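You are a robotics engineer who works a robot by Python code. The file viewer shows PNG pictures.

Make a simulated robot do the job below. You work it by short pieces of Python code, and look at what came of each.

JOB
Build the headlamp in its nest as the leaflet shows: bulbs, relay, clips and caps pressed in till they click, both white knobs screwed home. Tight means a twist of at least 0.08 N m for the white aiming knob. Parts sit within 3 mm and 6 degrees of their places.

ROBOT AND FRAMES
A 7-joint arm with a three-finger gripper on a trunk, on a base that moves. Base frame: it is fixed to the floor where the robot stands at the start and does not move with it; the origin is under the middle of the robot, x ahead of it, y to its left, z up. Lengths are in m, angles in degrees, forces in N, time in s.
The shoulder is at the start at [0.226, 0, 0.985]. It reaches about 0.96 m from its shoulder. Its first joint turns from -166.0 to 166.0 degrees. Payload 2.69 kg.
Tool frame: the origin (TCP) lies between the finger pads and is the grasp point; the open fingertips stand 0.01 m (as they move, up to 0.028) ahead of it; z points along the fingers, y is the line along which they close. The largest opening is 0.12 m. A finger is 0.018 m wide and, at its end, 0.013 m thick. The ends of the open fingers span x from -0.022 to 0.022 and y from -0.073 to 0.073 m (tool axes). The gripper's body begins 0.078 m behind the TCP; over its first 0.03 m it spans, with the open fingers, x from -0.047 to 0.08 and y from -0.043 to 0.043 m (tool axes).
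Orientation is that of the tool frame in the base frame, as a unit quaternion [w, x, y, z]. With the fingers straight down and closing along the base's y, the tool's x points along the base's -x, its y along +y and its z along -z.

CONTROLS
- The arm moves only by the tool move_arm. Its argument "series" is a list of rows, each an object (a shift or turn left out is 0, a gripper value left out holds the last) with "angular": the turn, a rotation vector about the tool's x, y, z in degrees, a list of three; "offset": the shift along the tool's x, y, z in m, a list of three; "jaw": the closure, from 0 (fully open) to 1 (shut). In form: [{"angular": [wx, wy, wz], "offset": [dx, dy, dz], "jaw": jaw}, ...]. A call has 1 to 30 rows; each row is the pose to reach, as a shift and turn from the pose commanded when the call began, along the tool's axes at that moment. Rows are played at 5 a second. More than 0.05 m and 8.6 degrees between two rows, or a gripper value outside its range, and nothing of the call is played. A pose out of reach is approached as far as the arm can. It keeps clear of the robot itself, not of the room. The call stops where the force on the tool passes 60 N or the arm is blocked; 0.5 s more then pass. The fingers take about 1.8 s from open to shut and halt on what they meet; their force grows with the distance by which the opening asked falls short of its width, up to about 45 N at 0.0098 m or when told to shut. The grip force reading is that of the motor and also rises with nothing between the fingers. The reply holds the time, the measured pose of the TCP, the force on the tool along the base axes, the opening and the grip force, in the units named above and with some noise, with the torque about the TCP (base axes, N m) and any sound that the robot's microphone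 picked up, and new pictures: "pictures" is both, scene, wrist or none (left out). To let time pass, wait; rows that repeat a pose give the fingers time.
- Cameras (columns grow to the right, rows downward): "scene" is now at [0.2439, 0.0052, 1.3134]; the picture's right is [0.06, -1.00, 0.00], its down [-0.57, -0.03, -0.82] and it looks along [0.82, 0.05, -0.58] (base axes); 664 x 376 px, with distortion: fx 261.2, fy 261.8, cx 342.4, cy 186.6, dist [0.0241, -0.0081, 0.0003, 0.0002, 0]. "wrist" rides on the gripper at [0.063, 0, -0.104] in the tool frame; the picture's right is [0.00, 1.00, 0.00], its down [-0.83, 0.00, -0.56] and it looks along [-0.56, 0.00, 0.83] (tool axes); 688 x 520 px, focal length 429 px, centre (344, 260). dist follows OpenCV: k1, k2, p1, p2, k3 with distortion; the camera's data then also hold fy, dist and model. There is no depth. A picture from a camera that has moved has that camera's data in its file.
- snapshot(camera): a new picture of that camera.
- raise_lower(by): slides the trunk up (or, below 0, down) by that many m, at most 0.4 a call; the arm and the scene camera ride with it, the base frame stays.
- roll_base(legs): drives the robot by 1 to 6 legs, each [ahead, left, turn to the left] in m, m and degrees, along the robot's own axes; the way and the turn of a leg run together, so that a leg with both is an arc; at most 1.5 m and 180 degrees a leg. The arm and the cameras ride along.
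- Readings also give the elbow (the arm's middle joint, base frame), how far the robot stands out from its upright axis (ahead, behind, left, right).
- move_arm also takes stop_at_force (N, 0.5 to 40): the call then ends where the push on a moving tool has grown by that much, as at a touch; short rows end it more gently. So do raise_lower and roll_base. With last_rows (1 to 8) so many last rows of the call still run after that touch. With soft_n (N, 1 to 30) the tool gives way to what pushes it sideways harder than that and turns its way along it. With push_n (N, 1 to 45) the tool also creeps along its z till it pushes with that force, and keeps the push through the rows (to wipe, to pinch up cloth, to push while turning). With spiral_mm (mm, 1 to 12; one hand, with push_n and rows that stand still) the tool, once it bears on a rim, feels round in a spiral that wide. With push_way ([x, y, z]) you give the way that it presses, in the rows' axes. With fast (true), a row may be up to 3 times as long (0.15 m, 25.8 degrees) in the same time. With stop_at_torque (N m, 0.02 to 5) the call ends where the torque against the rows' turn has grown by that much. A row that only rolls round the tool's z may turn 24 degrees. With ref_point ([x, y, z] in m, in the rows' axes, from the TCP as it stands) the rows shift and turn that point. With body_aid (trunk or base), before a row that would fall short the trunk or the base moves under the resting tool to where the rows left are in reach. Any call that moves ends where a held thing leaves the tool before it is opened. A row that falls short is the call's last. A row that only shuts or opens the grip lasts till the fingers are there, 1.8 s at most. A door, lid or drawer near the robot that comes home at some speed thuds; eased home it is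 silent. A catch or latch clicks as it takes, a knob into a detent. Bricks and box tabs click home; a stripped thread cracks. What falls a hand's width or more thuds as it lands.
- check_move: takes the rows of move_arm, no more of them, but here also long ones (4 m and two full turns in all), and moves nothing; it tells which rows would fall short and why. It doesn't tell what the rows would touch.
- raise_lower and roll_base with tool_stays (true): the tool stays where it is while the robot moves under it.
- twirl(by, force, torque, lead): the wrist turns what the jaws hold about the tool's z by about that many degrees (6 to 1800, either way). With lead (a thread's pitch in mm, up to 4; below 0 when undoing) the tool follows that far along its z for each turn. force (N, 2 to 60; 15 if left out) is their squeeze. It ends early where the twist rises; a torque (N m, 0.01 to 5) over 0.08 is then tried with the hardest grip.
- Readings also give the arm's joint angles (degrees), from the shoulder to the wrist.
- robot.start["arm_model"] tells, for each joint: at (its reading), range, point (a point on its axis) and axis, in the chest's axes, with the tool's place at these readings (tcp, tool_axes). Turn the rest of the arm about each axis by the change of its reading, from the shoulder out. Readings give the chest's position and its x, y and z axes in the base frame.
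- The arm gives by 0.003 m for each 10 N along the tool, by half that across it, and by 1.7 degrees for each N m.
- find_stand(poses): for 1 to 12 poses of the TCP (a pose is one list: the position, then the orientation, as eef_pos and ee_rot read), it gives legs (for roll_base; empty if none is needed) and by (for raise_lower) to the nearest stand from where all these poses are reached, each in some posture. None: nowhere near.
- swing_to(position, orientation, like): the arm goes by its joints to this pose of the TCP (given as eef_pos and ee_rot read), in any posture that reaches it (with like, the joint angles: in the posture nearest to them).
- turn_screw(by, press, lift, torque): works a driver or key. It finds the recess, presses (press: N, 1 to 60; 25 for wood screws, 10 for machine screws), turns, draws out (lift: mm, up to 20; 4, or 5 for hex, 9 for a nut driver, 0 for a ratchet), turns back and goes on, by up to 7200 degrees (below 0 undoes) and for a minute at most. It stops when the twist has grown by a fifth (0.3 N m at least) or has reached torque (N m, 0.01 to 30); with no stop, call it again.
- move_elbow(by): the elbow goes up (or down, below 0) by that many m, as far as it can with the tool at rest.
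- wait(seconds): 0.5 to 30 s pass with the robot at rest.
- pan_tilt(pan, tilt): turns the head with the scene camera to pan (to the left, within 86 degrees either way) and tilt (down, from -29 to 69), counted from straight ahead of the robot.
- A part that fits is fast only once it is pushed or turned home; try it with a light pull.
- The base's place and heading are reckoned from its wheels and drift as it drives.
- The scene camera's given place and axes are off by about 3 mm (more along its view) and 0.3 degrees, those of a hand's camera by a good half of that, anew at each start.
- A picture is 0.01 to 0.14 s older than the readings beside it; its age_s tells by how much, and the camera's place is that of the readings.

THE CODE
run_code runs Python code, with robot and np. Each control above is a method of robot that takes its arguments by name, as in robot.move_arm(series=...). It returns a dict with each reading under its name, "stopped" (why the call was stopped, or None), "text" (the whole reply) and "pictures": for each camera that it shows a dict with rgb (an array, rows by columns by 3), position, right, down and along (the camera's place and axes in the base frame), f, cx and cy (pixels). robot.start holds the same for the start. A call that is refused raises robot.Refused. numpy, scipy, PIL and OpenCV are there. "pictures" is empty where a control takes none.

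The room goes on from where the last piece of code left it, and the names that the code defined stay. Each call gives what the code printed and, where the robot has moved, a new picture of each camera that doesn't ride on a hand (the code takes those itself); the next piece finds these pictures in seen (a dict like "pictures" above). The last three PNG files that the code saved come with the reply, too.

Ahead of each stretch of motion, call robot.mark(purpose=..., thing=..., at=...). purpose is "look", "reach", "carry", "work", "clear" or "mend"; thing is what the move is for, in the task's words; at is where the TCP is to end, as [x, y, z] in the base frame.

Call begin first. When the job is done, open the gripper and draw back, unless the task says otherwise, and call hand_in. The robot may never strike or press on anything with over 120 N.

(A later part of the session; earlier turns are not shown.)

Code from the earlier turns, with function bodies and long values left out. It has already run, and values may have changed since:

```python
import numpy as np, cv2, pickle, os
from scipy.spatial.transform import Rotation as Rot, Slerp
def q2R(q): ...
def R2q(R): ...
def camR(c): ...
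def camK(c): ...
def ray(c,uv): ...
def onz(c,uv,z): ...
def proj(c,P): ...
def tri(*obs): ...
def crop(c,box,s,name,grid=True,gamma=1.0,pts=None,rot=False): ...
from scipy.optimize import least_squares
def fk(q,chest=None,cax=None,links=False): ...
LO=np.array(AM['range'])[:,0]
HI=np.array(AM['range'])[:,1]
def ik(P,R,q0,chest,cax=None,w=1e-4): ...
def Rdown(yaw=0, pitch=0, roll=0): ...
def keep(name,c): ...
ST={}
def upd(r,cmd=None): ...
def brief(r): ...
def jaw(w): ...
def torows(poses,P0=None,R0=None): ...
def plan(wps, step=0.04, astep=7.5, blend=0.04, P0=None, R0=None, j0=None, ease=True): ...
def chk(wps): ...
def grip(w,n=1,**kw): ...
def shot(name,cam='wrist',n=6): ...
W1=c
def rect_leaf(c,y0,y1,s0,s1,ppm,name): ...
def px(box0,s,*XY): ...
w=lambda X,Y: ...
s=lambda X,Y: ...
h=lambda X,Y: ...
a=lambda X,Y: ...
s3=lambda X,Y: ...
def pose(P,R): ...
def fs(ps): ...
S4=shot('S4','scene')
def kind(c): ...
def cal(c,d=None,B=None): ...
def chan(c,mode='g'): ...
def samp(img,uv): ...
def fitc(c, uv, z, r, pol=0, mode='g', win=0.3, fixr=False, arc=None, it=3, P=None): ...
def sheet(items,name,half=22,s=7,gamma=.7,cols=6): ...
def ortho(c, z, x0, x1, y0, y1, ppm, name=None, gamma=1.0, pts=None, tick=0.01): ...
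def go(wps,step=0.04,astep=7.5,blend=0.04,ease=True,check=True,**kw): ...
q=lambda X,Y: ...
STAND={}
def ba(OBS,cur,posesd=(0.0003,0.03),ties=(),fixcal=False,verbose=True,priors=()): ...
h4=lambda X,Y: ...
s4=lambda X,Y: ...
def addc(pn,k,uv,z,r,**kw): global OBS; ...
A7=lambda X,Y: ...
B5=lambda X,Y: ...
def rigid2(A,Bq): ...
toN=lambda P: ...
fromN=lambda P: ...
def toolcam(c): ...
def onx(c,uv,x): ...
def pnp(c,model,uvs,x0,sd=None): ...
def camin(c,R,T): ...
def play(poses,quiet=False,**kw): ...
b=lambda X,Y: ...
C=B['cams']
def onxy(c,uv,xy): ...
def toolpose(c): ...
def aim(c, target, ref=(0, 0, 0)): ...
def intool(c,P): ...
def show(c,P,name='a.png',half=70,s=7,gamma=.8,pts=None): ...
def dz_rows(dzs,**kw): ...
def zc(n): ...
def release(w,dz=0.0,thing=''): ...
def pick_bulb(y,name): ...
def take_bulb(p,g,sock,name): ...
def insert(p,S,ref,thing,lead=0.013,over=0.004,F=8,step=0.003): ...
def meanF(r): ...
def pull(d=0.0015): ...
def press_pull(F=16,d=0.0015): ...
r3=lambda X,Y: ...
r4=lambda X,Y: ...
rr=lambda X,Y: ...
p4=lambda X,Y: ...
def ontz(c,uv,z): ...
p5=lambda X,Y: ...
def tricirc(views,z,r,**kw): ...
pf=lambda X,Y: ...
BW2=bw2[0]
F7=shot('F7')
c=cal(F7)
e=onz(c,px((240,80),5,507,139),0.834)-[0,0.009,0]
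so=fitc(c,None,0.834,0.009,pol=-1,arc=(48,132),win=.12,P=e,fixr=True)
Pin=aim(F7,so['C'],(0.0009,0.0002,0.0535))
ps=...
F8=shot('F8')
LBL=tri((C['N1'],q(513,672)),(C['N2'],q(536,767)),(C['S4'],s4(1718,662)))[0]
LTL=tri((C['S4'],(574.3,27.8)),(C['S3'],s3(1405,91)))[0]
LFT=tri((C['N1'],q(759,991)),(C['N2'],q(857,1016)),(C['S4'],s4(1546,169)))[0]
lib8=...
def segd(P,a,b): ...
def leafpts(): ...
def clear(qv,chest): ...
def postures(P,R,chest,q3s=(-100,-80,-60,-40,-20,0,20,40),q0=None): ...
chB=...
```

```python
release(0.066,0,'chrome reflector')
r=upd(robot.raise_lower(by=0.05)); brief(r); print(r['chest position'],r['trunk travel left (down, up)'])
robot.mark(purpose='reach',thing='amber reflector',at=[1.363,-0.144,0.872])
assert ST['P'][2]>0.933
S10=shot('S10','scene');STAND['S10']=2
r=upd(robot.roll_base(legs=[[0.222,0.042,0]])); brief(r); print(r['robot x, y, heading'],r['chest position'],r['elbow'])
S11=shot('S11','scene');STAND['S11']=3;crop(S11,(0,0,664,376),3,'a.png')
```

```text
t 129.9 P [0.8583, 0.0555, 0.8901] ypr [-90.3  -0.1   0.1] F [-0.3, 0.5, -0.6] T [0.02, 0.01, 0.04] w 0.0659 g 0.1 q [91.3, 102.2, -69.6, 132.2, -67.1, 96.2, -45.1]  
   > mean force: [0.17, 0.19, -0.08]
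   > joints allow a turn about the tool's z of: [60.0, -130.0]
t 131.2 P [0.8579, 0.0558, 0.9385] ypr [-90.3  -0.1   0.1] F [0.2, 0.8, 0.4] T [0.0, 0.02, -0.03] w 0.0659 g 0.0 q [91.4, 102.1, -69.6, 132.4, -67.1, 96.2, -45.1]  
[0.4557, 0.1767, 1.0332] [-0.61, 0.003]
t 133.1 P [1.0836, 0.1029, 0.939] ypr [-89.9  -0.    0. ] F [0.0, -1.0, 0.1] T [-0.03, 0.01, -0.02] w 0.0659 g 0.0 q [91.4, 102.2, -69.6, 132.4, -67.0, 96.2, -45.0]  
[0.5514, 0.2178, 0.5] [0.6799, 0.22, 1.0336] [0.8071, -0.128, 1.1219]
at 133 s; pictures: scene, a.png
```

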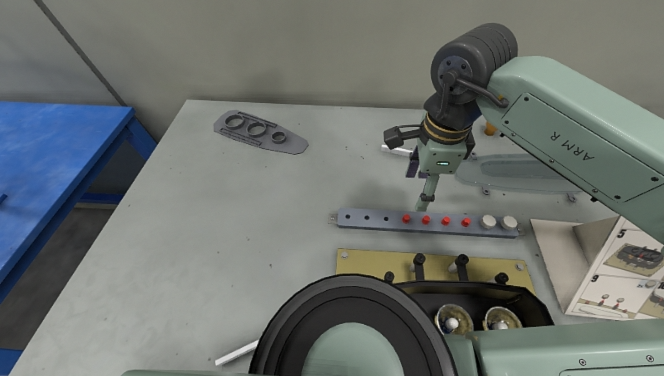

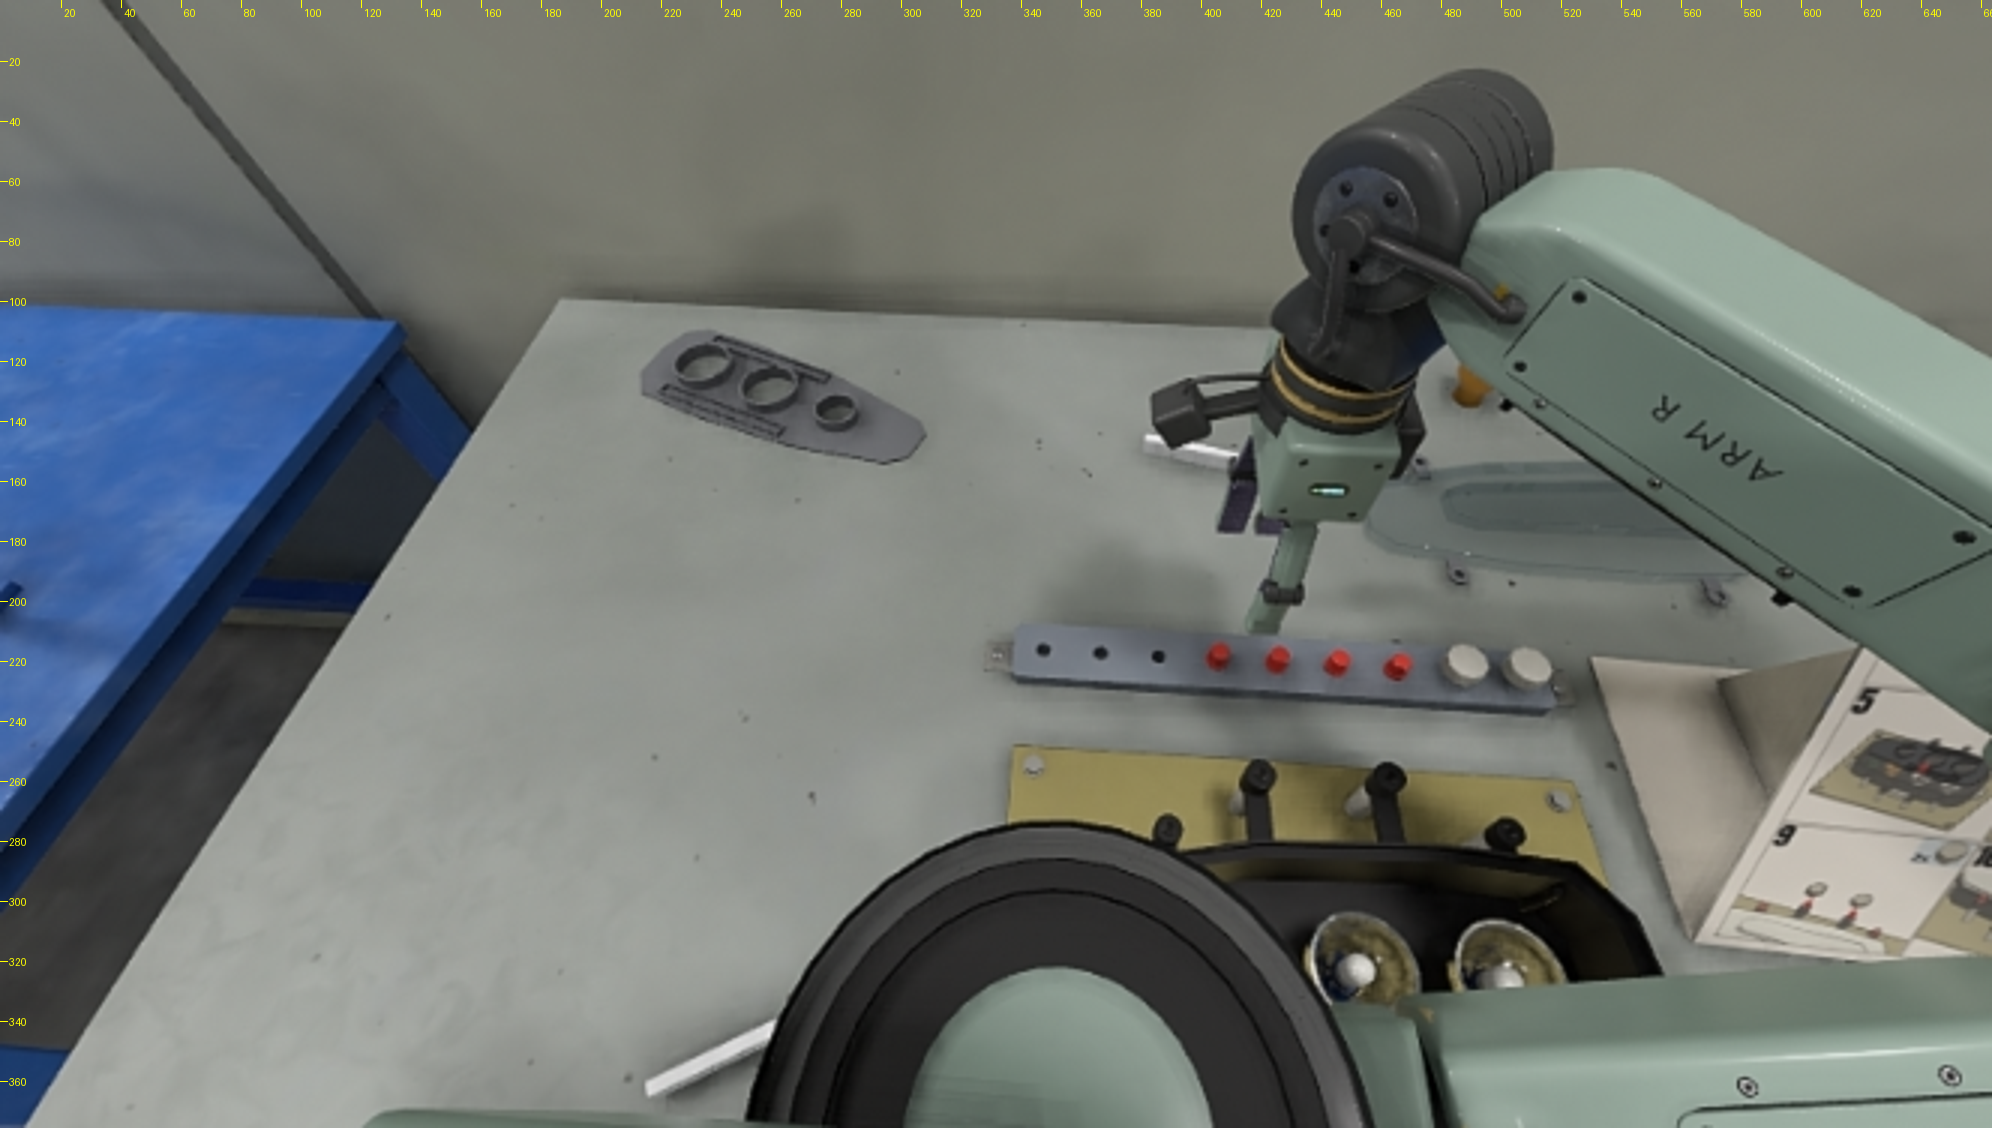

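```python
def regis(p,extra=()):
    c=cal(p); A=[];Bq=[]
    L=[([1.058,0.154+0.042*i,0.8315],0.0054,1,'g') for i in range(3)]+list(extra)
    for P,r_,pol,mode in L:
        f=fitc(c,None,P[2],r_,pol=pol,mode=mode,win=.9,P=P,fixr=True,it=4); A.append(P);Bq.append(f['C']); print(np.round(P,4),(f['C']-P)[:2]*1e3,round(f['res'],2))
    return A,Bq
ex=[([1.058,0.1121-0.042*i,0.845],0.006,-1,'r') for i in range(4)]
for p in(S10,S11): regis(p,ex); print()
upd(ST['r']); ch=ST['chest']
qT=postures(np.array([1.363,-0.144,0.935]),Rdown(-95),ch,q3s=(-130,),q0=[45,110,-120,45,-50,90,-100])[0]
for u in np.linspace(0,1,9):
    qq=ST['q']+(qT-ST['q'])*u; P,R=fk(qq,ch); print(P.round(3),R[:,2].round(2),clear(qq,ch))
```

```text
[1.058  0.154  0.8315] [-0.31   -0.0411] 0.13
[1.058  0.196  0.8315] [-0.3359  0.0676] 0.2
[1.058  0.238  0.8315] [ 0.0702 -0.5693] 0.18
[1.058  0.1121 0.845 ] [-1.7333  3.2482] 0.19
[1.058  0.0701 0.845 ] [ 4.4734 -3.0042] 0.26
[1.058  0.0281 0.845 ] [ 1.6981 -0.3688] 0.19
[ 1.058  -0.0139  0.845 ] [6.522  2.5506] 0.1

[1.058  0.154  0.8315] [2.5496 0.6835] 0.17
[1.058  0.196  0.8315] [2.1636 0.6967] 0.25
[1.058  0.238  0.8315] [1.7446 0.5027] 0.22
[1.058  0.1121 0.845 ] [2.4856 1.5243] 0.27
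[1.058  0.0701 0.845 ] [0.7303 1.1664] 0.29
[1.058  0.0281 0.845 ] [3.5689 0.8904] 0.39
[ 1.058  -0.0139  0.845 ] [4.4875 0.367 ] 0.23

[  47.  115. -130.   40.  -44.   87. -103.] err 0.0 leaflet 0.092 elbow [ 1.027 -0.009  1.164]
[1.081 0.097 0.939] [-0.  0. -1.] (np.float64(0.12098004741558618), array([ 0.8044, -0.13  ,  1.1217]))
[1.122 0.086 0.928] [-0.1   0.09 -0.99] (np.float64(0.08525572391586714), array([ 0.839 , -0.1244,  1.127 ]))
[1.163 0.068 0.911] [-0.17  0.15 -0.97] (np.float64(0.058031786673903366), array([ 0.8722, -0.1156,  1.1321]))
[1.201 0.045 0.894] [-0.21  0.2  -0.96] (np.float64(0.040928461471279154), array([ 0.9037, -0.1037,  1.1371]))
[1.237 0.014 0.879] [-0.22  0.21 -0.95] (np.float64(0.03446326066947923), array([ 0.9331, -0.0891,  1.1422]))
[ 1.271 -0.022  0.872] [-0.2   0.21 -0.96] (np.float64(0.03803033698700578), array([ 0.9603, -0.0721,  1.1473]))
[ 1.303 -0.063  0.876] [-0.16  0.17 -0.97] (np.float64(0.050100279279521376), array([ 0.9852, -0.053 ,  1.1527]))
[ 1.334 -0.105  0.896] [-0.09  0.1  -0.99] (np.float64(0.0687928526874291), array([ 1.0075, -0.032 ,  1.1582]))
[ 1.363 -0.144  0.935] [ 0. -0. -1.] (np.float64(0.09249431932546479), array([ 1.0272, -0.0094,  1.1641]))
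at 133 s; pictures: none, as the robot has not moved
```

```python
lib9 = r'''
def jac(qv,chest):
    P,R=fk(qv,chest); J=np.zeros((6,7))
    for i in range(7):
        d=np.zeros(7);d[i]=0.01; p,r=fk(qv+d,chest); J[:,i]=np.r_[p-P,Rot.from_matrix(r@R.T).as_rotvec()]/0.01
    return P,R,J
def simulate(poses,q0,chest,verbose=True):
    qv=np.array(q0,float); out=[]
    for Pt,Rt,_ in poses:
        for it in range(4):
            P,R,J=jac(qv,chest); e=np.r_[Pt-P,Rot.from_matrix(Rt@R.T).as_rotvec()]; qv=qv+np.linalg.pinv(J)@e*(0.5 if it<2 else 1)
        cl,el=clear(qv,chest); out.append((qv.copy(),cl,el))
    if verbose:
        i=int(np.argmin([o[1] for o in out])); print('end q',np.round(qv),'elbow',out[-1][2].round(3),'min leaflet clearance',round(out[i][1],3),'at row',i,'min elbow z',round(min(o[2][2] for o in out),3))
    return out
'''
open('lib9.py','w').write(lib9); exec(lib9)
ps=plan([([0.86,-0.019,0.955],None,None),([BW2[0]-0.03,BW2[1]-0.02,0.95],None,None),([BW2[0],BW2[1],0.918],None,None)],P0=np.array([0.86,-0.019,0.888]),R0=Rdown(-90))
simulate(ps,[99.0,102.4,-72.4,126.4,-69.6,96.1,-59.0],np.array([0.4555,0.178,0.984]));print('real [18.4,107.3,-93.7,47.2,-74.5,99.1,-60.0]')
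AM_=np.array([1.363+0.003,-0.144+0.001,0.92])
wps=[(AM_+[-0.02,0.02,0.025],Rdown(-100),jaw(0.062)),(AM_,None,None)]
o=simulate(plan(wps),ST['q'],ch)
print([round(x[1],3) for x in o])
```

```text
end q [ 19. 108. -95.  48. -74.  98. -60.] elbow [0.893 0.102 1.091] min leaflet clearance 0.116 at row 0 min elbow z 1.082
real [18.4,107.3,-93.7,47.2,-74.5,99.1,-60.0]
end q [ 52. 100. -88.  40. -85.  99. -91.] elbow [ 1.024 -0.039  1.097] min leaflet clearance 0.02 at row 7 min elbow z 1.097
[np.float64(0.11), np.float64(0.091), np.float64(0.073), np.float64(0.057), np.float64(0.042), np.float64(0.031), np.float64(0.023), np.float64(0.02), np.float64(0.027), np.float64(0.04), np.float64(0.048)]
at 133 s; pictures: none, as the robot has not moved
```

```python
r=upd(robot.move_elbow(by=0.09)); brief(r); print(r['elbow'])
o=simulate(plan(wps),ST['q'],ST['chest']); print([round(float(x[1]),3) for x in o])
assert min(x[1] for x in o)>0.04
r=go(wps); print(r['elbow'],clear(ST['q'],ST['chest']))
A1=shot('A1');c=cal(A1)
show(c,[AM_[0],AM_[1],0.85],'a.png',half=110,s=6)
crop(A1,(0,0,688,450),2,'b.png')
```

```text
t 134.0 P [1.0839, 0.103, 0.939] ypr [-89.9  -0.    0. ] F [-0.1, -0.8, -0.2] T [0.02, 0.01, 0.04] w 0.0659 g 0.0 q [94.6, 111.6, -73.0, 132.3, -62.8, 87.3, -49.2]  
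   > out of reach, approached as far as the arm can: row 1
[0.7914, -0.1105, 1.175]
end q [ 52. 103. -96.  41. -77.  96. -92.] elbow [ 1.023 -0.037  1.11 ] min leaflet clearance 0.037 at row 7 min elbow z 1.11
[0.134, 0.114, 0.095, 0.078, 0.064, 0.052, 0.042, 0.037, 0.039, 0.046, 0.052]
Traceback (most recent call last):
  File "code60", line 4, in <module>
    assert min(x[1] for x in o)>0.04
           ^^^^^^^^^^^^^^^^^^^^^^^^^
AssertionError
at 134 s; pictures: scene
```

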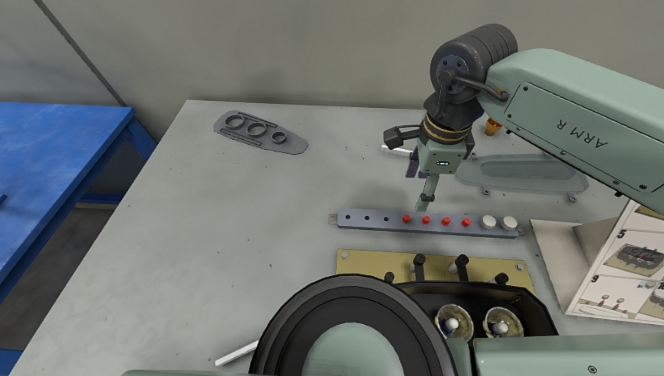

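```python
wps=[([1.36,0.03,0.945],Rdown(-94),jaw(0.062)),(AM_+[0,0.02,0.022],Rdown(-100),None),(AM_,None,None)]
o=simulate(plan(wps,blend=0.1),ST['q'],ST['chest']); print([round(float(x[1]),3) for x in o])
assert min(x[1] for x in o)>0.04
r=go(wps,blend=0.1); print(r['elbow'],clear(ST['q'],ST['chest']))
A1=shot('A1');c=cal(A1)
show(c,[AM_[0],AM_[1],0.85],'a.png',half=110,s=6)
crop(A1,(0,0,688,450),2,'b.png')
```

```text
end q [ 52. 103. -97.  41. -76.  96. -92.] elbow [ 1.023 -0.036  1.112] min leaflet clearance 0.053 at row 12 min elbow z 1.112
[0.134, 0.117, 0.102, 0.089, 0.08, 0.074, 0.07, 0.067, 0.066, 0.063, 0.06, 0.057, 0.053]
t 137.1 P [1.3663, -0.143, 0.9188] ypr [-100.1   -0.1   -0.2] F [-1.0, -0.3, 0.0] T [-0.03, 0.0, -0.01] w 0.0626 g 0.1 q [52.4, 101.9, -93.9, 39.2, -79.4, 97.0, -92.4]  
   > joints allow a turn about the tool's z of: [270.0, -80.0]
[1.0258, -0.034, 1.107] (np.float64(0.048982230454788486), array([ 1.0233, -0.038 ,  1.106 ]))
at 137 s; pictures: scene, a.png, b.png
```

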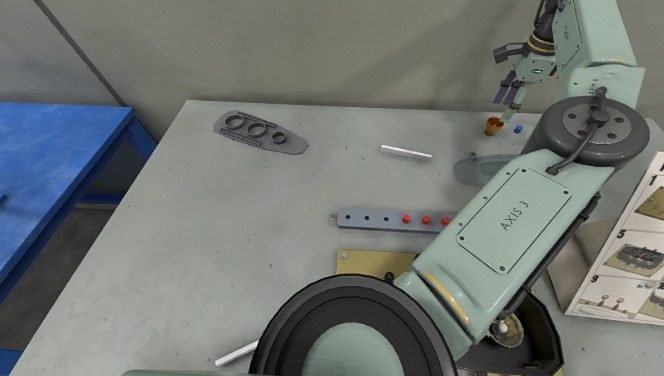

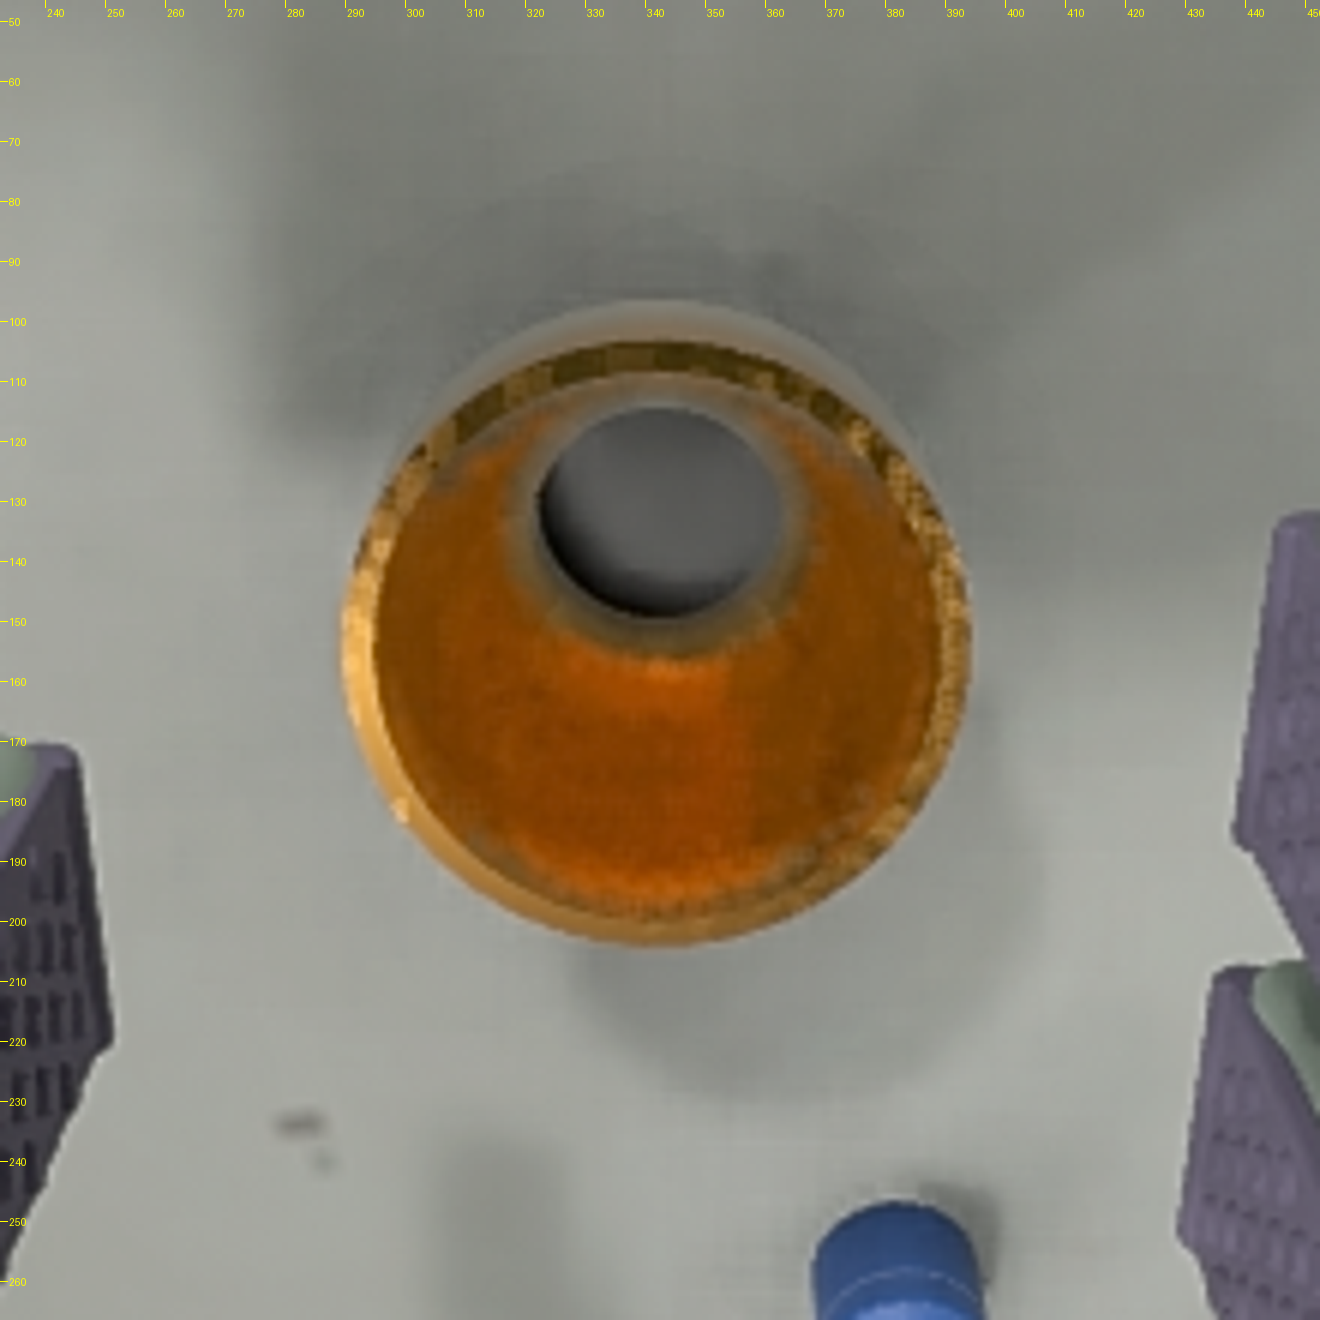

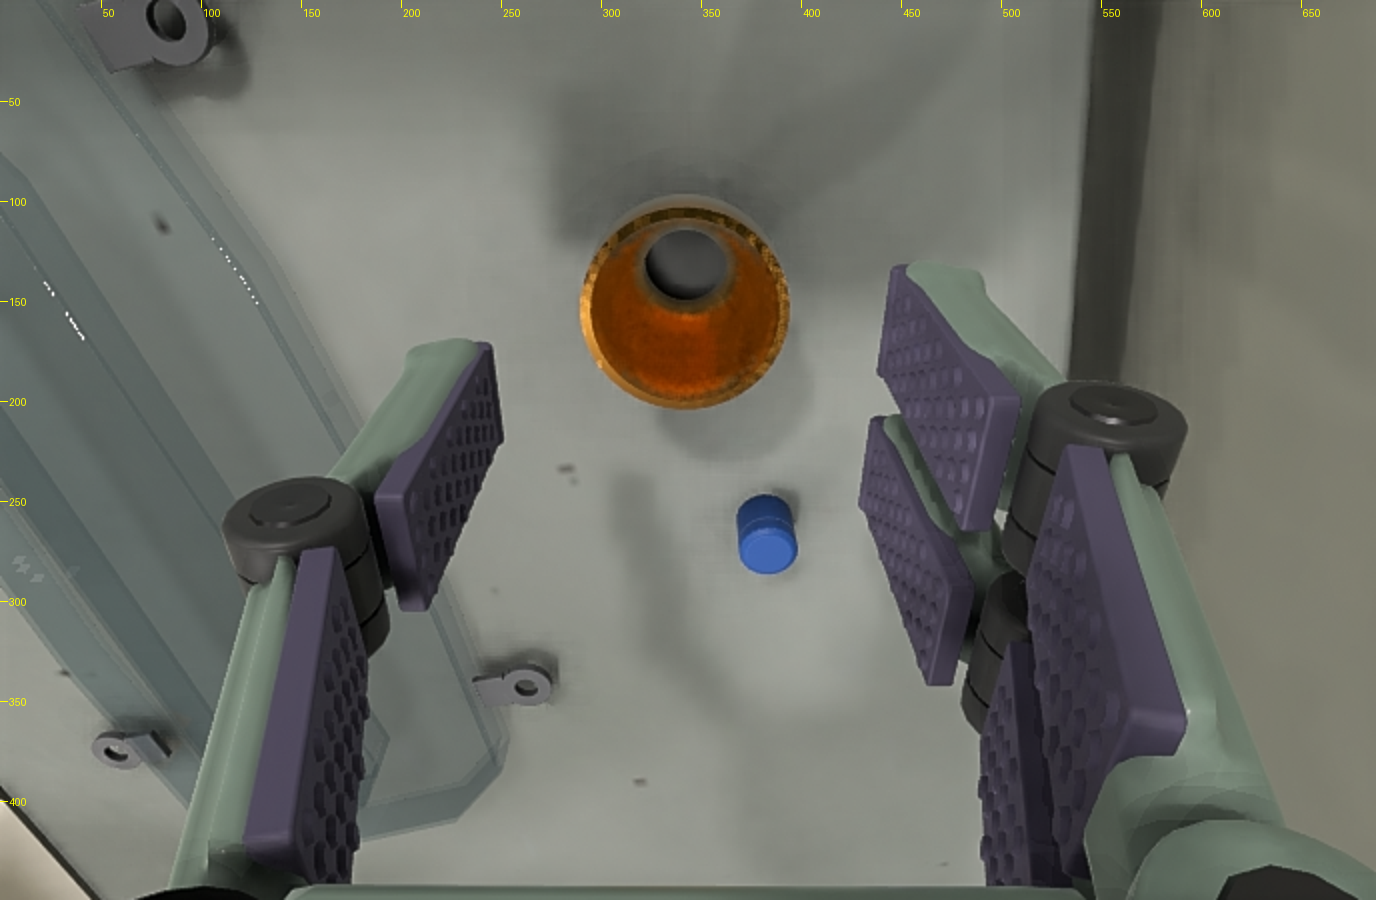

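```python
u0=proj(c,[AM_[0],AM_[1],0.85])[0]; pa=lambda X,Y:px((int(u0[0])-110,int(u0[1])-110),6,X,Y)
a1,a2=onz(c,pa(657,339),0.8572),onz(c,pa(657,947),0.8572)
f=fitc(c,None,0.8572,np.linalg.norm(a1-a2)/2,mode='rgb',win=.05,P=(a1+a2)/2);print(f['C'],f['r'],f['res'])
e1=onz(c,pa(660,618),0.818); print('bore bottom',e1+ (a1-a2)/np.linalg.norm(a1-a2)*0.0095)
fc=fitc(c,px((0,0),2,768,552),0.833,0.007,mode='blue',pol=-1,arc=(180,340),win=.3);print('cap2',fc['C'],fc['r'])
G=aim(A1,[f['C'][0],f['C'][1],0.8725])
simulate(plan([(G,None,None)]),ST['q'],ST['chest'])
r=go([(G,None,None)],step=0.02,stop_at_force=6); assert not r['stopped']
grip(2*f['r']-0.0045)
A2=shot('A2'); tc=toolcam(A2)
fr=fitc(tc,None,0.0148,f['r'],mode='rgb',win=.1,P=[0,0]);print(fr['C'],fr['r'])
crop(A2,(250,90,440,300),6,'a.png',pts=fr['out'])
```

```text
[ 1.3659 -0.1401  0.8572] 0.020757862715674976 0.10408243699379516
bore bottom [ 1.3658 -0.1412  0.818 ]
cap2 [ 1.3753 -0.2183  0.833 ] 0.007654112450253644
end q [ 54.  99. -95.  45. -80.  93. -89.] elbow [ 1.017 -0.049  1.086] min leaflet clearance 0.037 at row 1 min elbow z 1.086
t 139.5 P [1.3651, -0.1405, 0.8744] ypr [-100.1   -0.1   -0.2] F [0.3, -0.6, -0.6] T [0.0, -0.06, -0.02] w 0.0626 g 0.1 q [54.5, 98.7, -94.8, 44.3, -80.5, 93.1, -89.8]  
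   > joints allow a turn about the tool's z of: [260.0, -80.0]
t 140.2 P [1.3651, -0.1406, 0.8744] ypr [-100.1   -0.1   -0.2] F [0.1, -0.2, 0.2] T [-0.03, 0.0, 0.03] w 0.0406 g 14.6 q [54.6, 98.7, -94.8, 44.3, -80.5, 93.1, -89.8]  
   > mean force: [0.08, -0.02, 0.15]
   > joints allow a turn about the tool's z of: [260.0, -80.0]
[0.0006 0.0001 0.0148] 0.020527033633759423
at 140 s; pictures: scene, a.png
```

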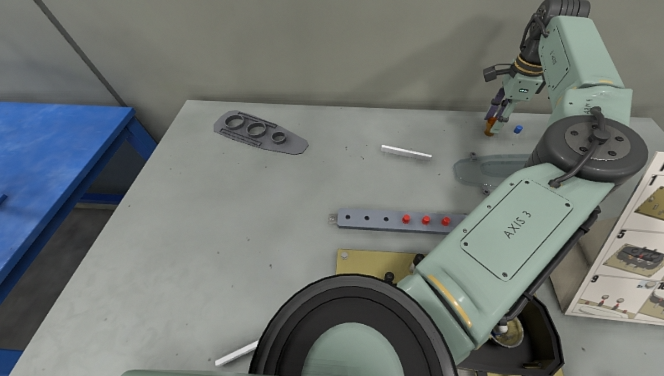

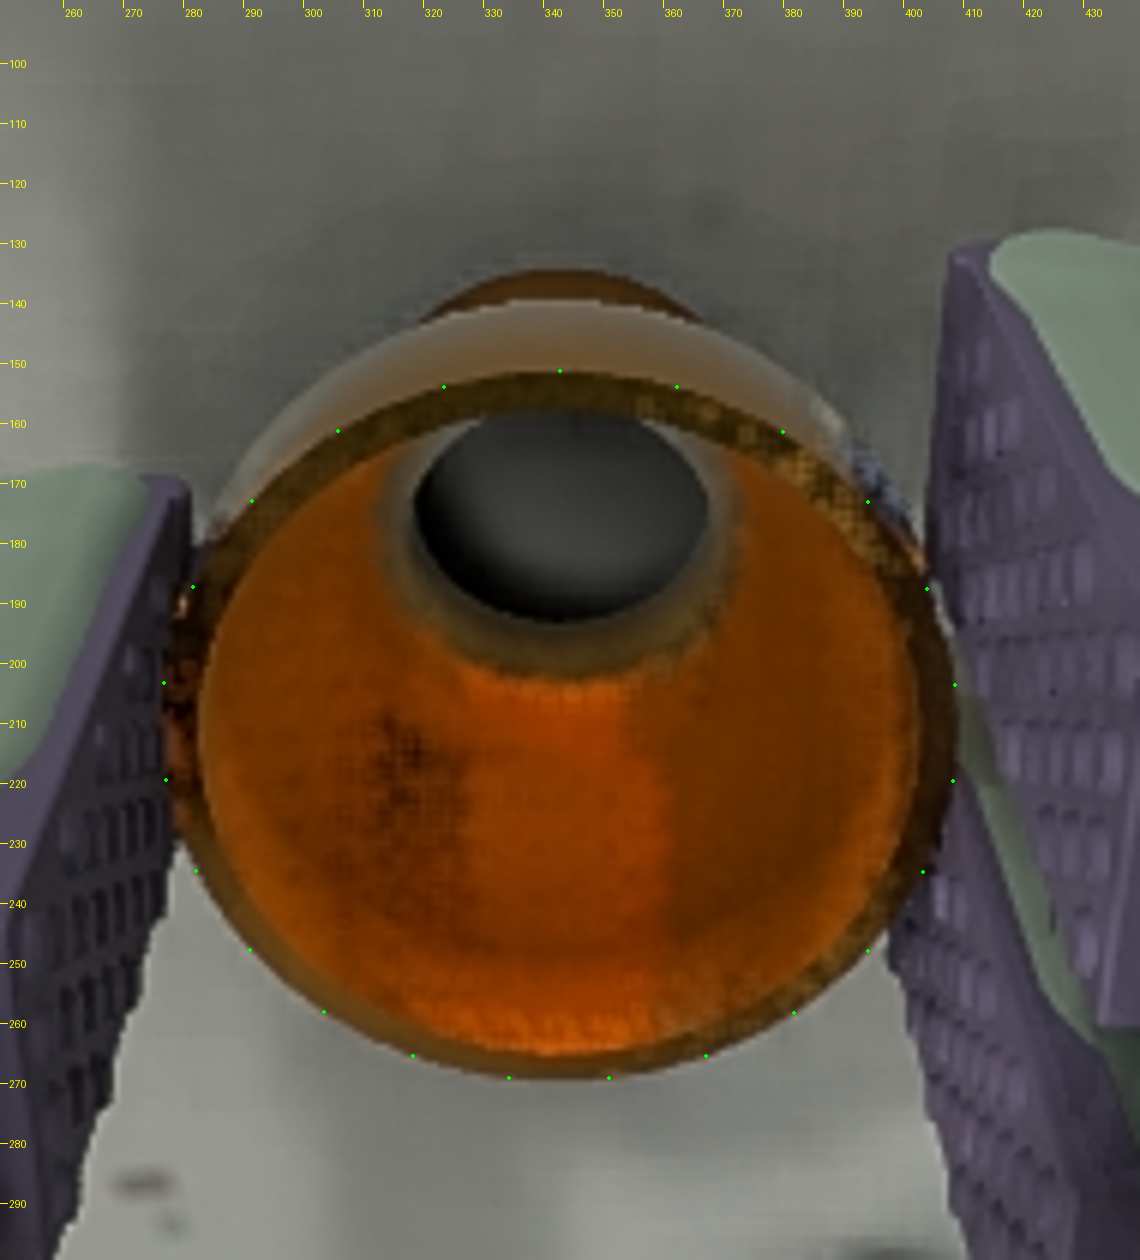

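```python
cc=lambda X,Y:px((60,280),3.6,X,Y)
S12=shot('S12','scene');STAND['S12']=3
crop(S12,(205,100,320,165),14,'a.png')
crop(S4,(210,45,310,95),16,'b.png')
crop(W1,(405,380,590,450),9,'c.png')
```

```text
at 140 s; pictures: a.png, b.png, c.png
```

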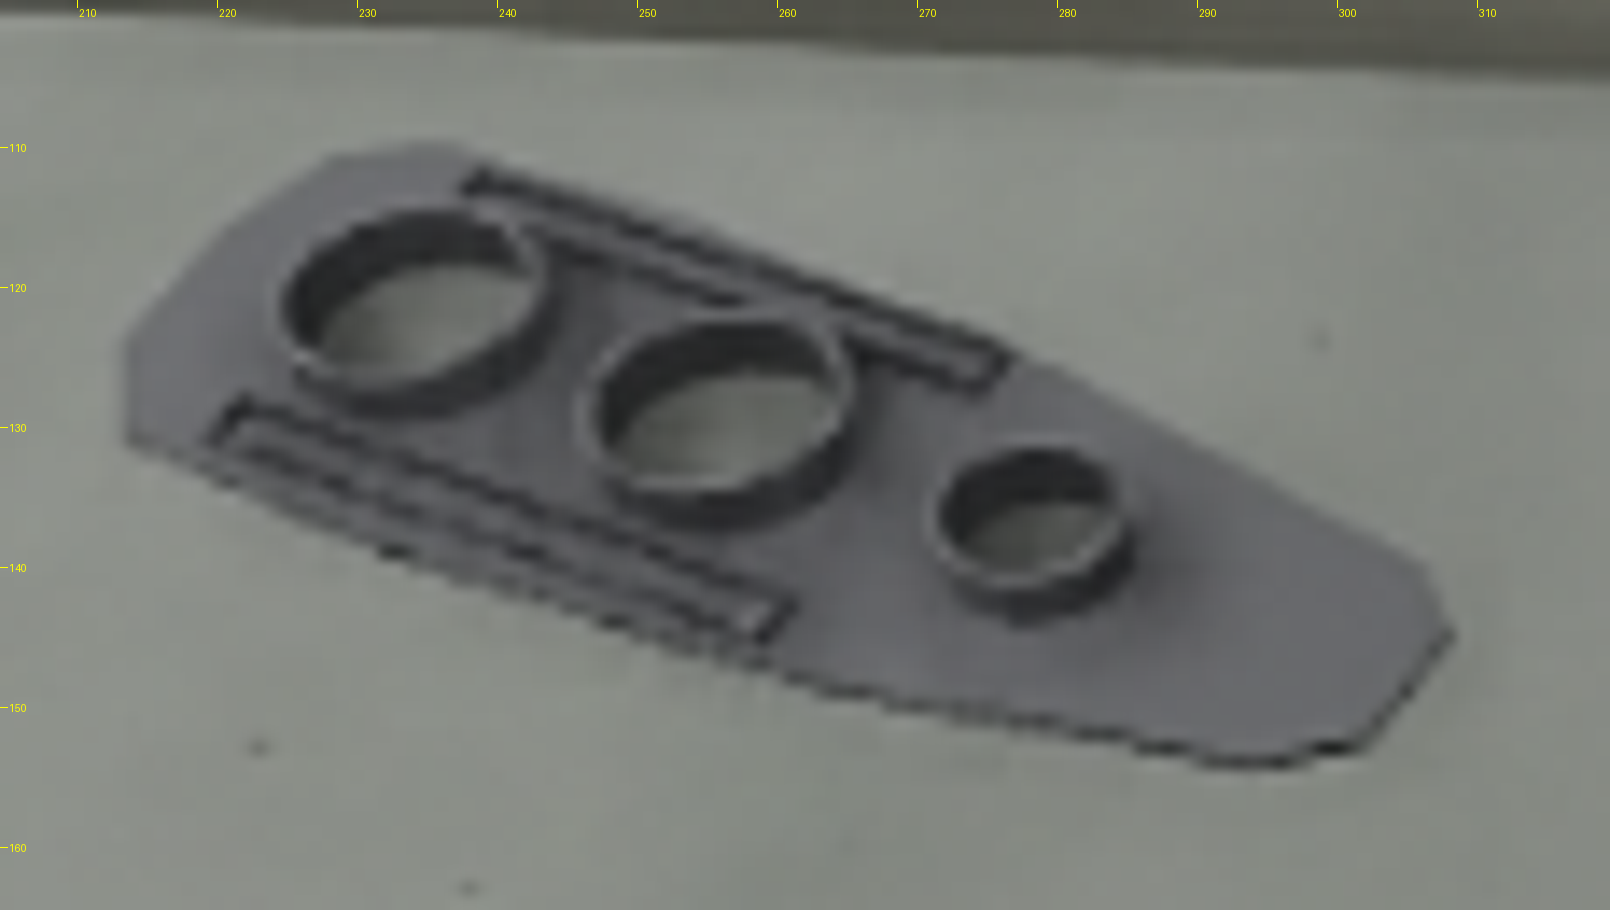

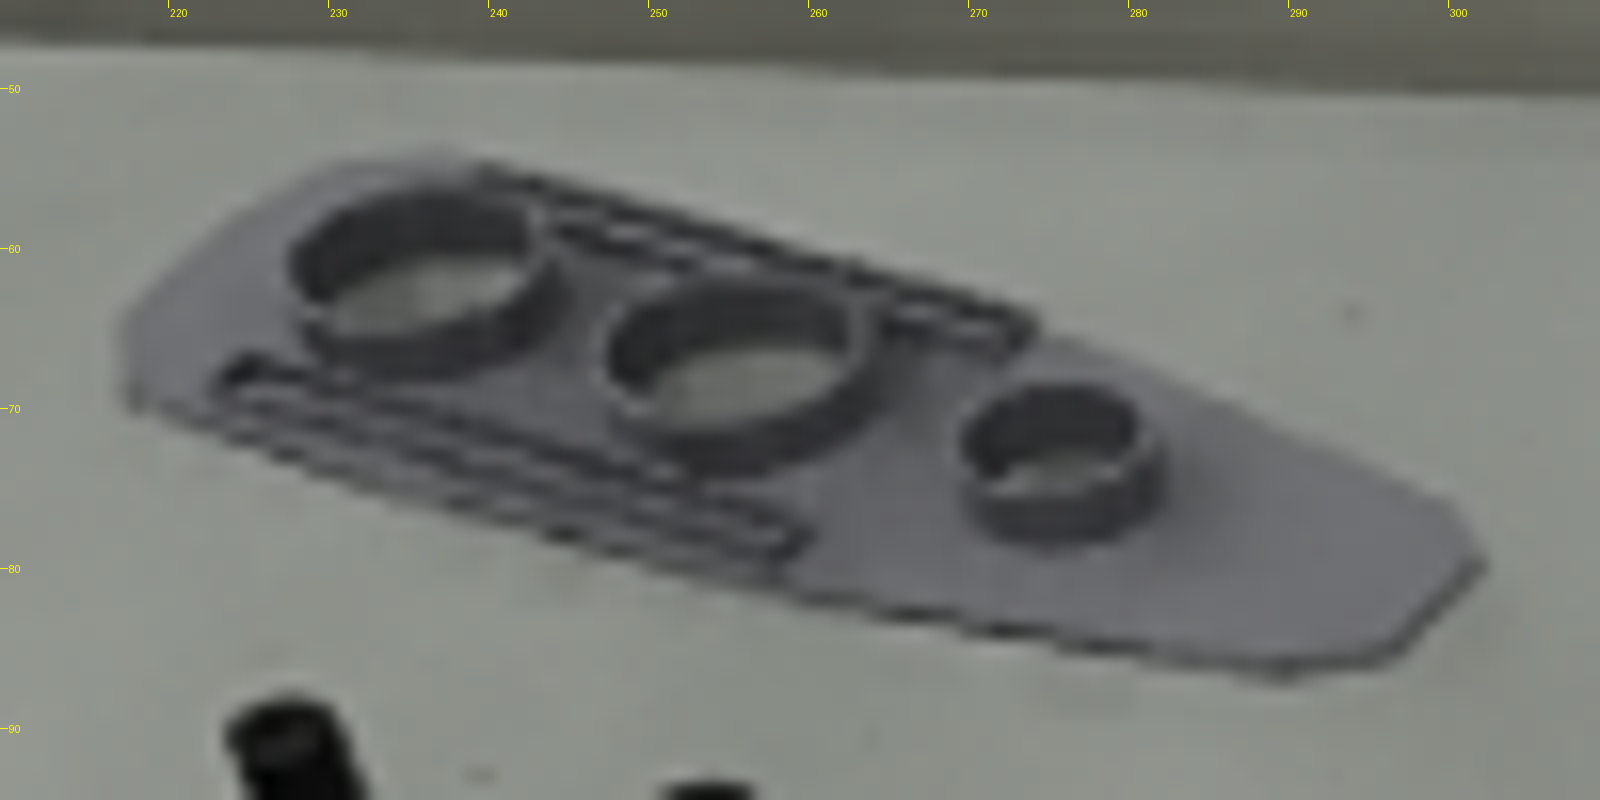

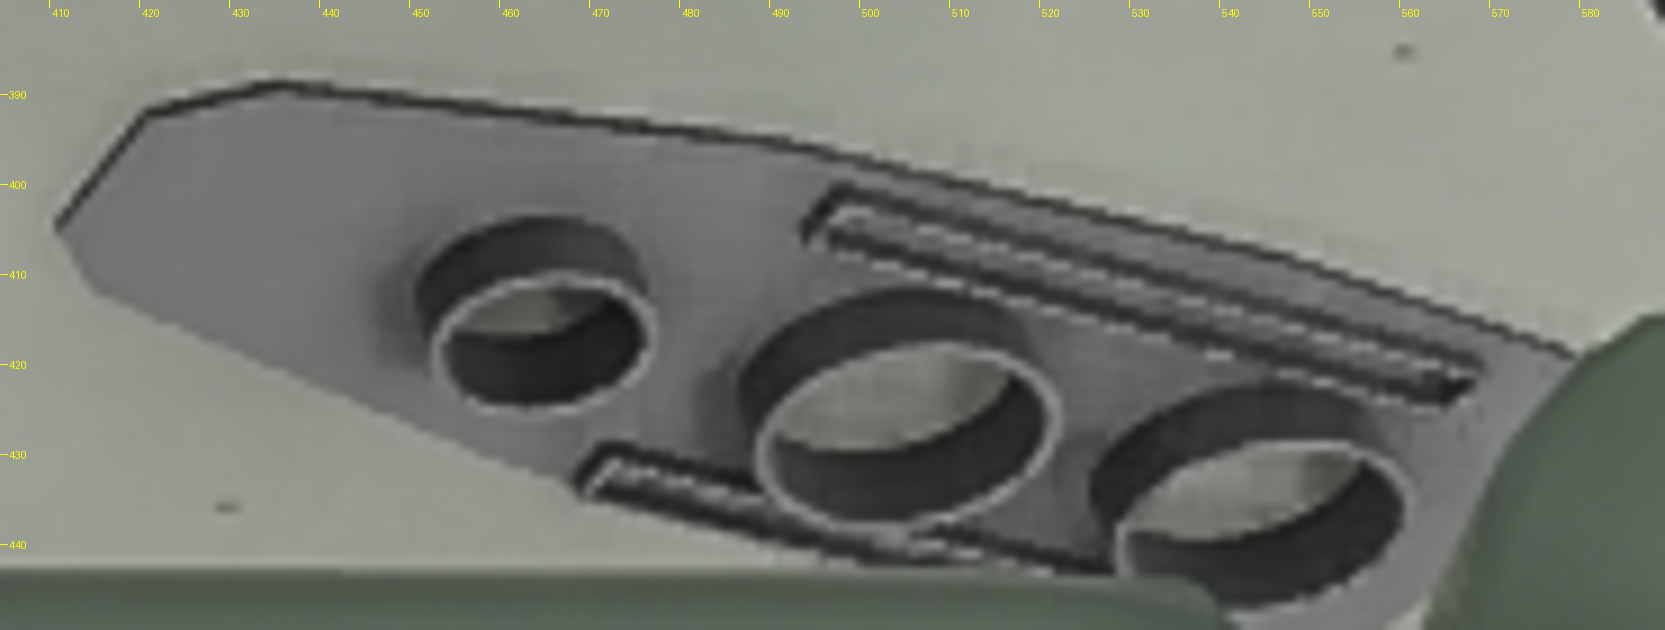

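```python
w9=lambda X,Y:px((405,380),9,X,Y); s16=lambda X,Y:px((210,45),16,X,Y); s14=lambda X,Y:px((205,100),14,X,Y)
c12=cal(S12,B=[-0.0030,0.0003,-0.005])
BZ={}
for k,a_1,a_2,a_3 in[('s',w9(543,343),s16(1052,440),s14(1028,513)),('m',w9(907,433),s16(733,358),s14(717,401)),('b',w9(1265,528),s16(412,257),s14(412,297)),('tip',w9(62,231),s16(1483,560),s14(1450,632))]:
    P,e=tri((C['W1'],a_1),(C['S4'],a_2),(c12,a_3)); BZ[k]=P; print(k,P,e)
d=BZ['s']-BZ['b'];print('axis angle',np.degrees(np.arctan2(d[1],d[0])),np.linalg.norm(d))
ortho(C['W1'],0.821,1.23,1.42,0.33,0.64,5500,'a.png',tick=0.02)
print('bar2',tri((C['W1'],cc(806,472)),(C['S3'],s3(927,241)),(c12,(382.3,146.5))),tri((C['W1'],cc(494,430)),(C['S3'],s3(1054,261)),(c12,(431,155))))
print('bar1',tri((C['H1'],q(272,909)),(C['W1'],(549.5,59.5)),(C['S3'],s3(398,673))),tri((C['H1'],q(533,1058)),(C['W1'],(417,124.5)),(C['S3'],s3(605,604))))
```

```text
s [1.2931 0.4419 0.8318] [0.26, 0.09, 0.07]
m [1.3267 0.5144 0.8257] [0.44, 0.15, 0.11]
b [1.345  0.5812 0.8326] [0.36, 0.23, 0.41]
tip [1.2786 0.3581 0.8199] [0.26, 0.09, 0.05]
axis angle -110.43094580956883 0.14866184135826074
bar2 (array([1.2679, 0.1598, 0.8379]), [1.04, 0.19, 0.56]) (array([1.2486, 0.0336, 0.8341]), [0.57, 0.1, 0.27])
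bar1 (array([0.7806, 0.4308, 0.833 ]), [0.17, 0.31, 0.1]) (array([0.8399, 0.319 , 0.8325]), [0.38, 0.97, 0.48])
at 140 s; pictures: a.png
```

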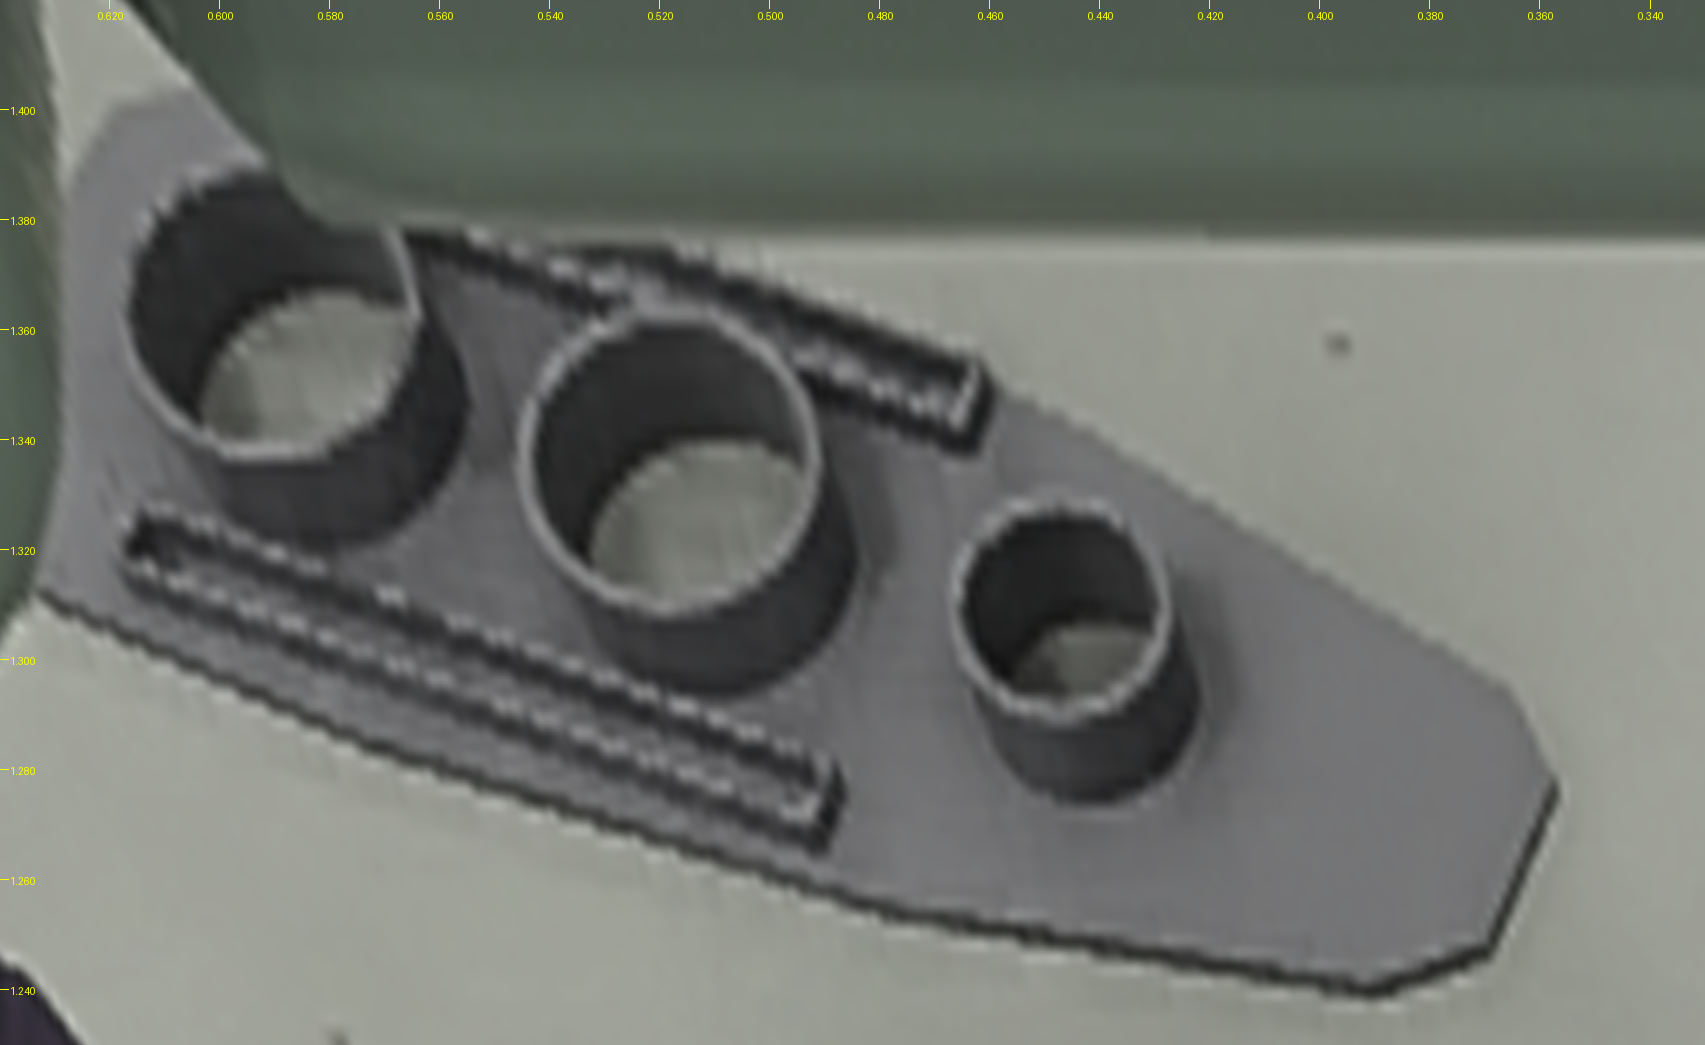

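```python
sh=np.array([0.08,-0.20,0])
seq=[([1.366,-0.14,0.945],Rdown(-100)),(np.array([1.05,0.10,0.96])+sh,None),(np.array([0.858,0.131,0.96])+sh,None),(np.array([0.858,0.131,0.887])+sh,None),(np.array([0.858,0.131,0.96])+sh,None),
(np.array([1.10,0.25,0.96])+sh,None),(np.array([1.319,0.511,0.95])+sh,Rdown(-110)),(np.array([1.319,0.511,0.855])+sh,None),(np.array([1.319,0.511,0.95])+sh,None),(np.array([1.12,0.28,0.97])+sh,Rdown(-190)),(np.array([0.859,0.057,0.96])+sh,Rdown(-270)),(np.array([0.859,0.057,0.905])+sh,None)]
chk(seq)
```

```text
would fall short: row 3, 4, 5, 11, 12 (row 3: the arm would meet the robot's body; short by 0.036 m and 0.0 degrees; another posture of the arm reaches the last pose; with body_aid the robot looks for a place from which the rows are in reach)
at 140 s; pictures: scene
```

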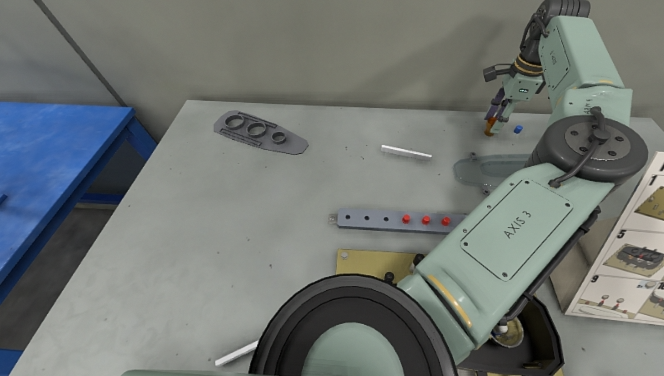

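```python
def shoulder(): return ST['chest']+0.1*np.array(ST['cax'][0])
def heading(): return np.degrees(np.arctan2(ST['cax'][0][1],ST['cax'][0][0]))
def equiv(seq,sh_xy,head,dz=0):
    Z=Rot.from_euler('z',heading()-head,degrees=True).as_matrix(); s0=shoulder(); s1=np.array([sh_xy[0],sh_xy[1],s0[2]+dz])
    return [(Z@(np.array(P)-s1)+s0,None if R is None else Z@R) for P,R in seq]
seq=[([1.05,0.10,0.96],Rdown(-100)),([0.858,0.131,0.96],None),([0.858,0.131,0.887],None),([0.858,0.131,0.96],None),
([1.10,0.25,0.96],None),([1.319,0.511,0.95],Rdown(-110)),([1.319,0.511,0.855],None),([1.319,0.511,0.95],None),([1.12,0.28,0.97],Rdown(-190)),([0.859,0.057,0.96],Rdown(-270)),([0.859,0.057,0.905],None),([0.859,0.057,0.96],None),
([1.258,0.096,0.93],Rdown(-279)),([1.258,0.096,0.855],None),([1.258,0.096,0.95],None),([0.821,0.02,0.96],Rdown(-270)),([0.821,0.02,0.91],None)]
print(shoulder(),heading())
chk([([1.366,-0.14,0.945],None)]+equiv(seq,(0.66,0.38),-22))
```

```text
[0.7803 0.221  1.0341] 0.5500225870469493
every row is in reach
at 140 s; pictures: scene
```

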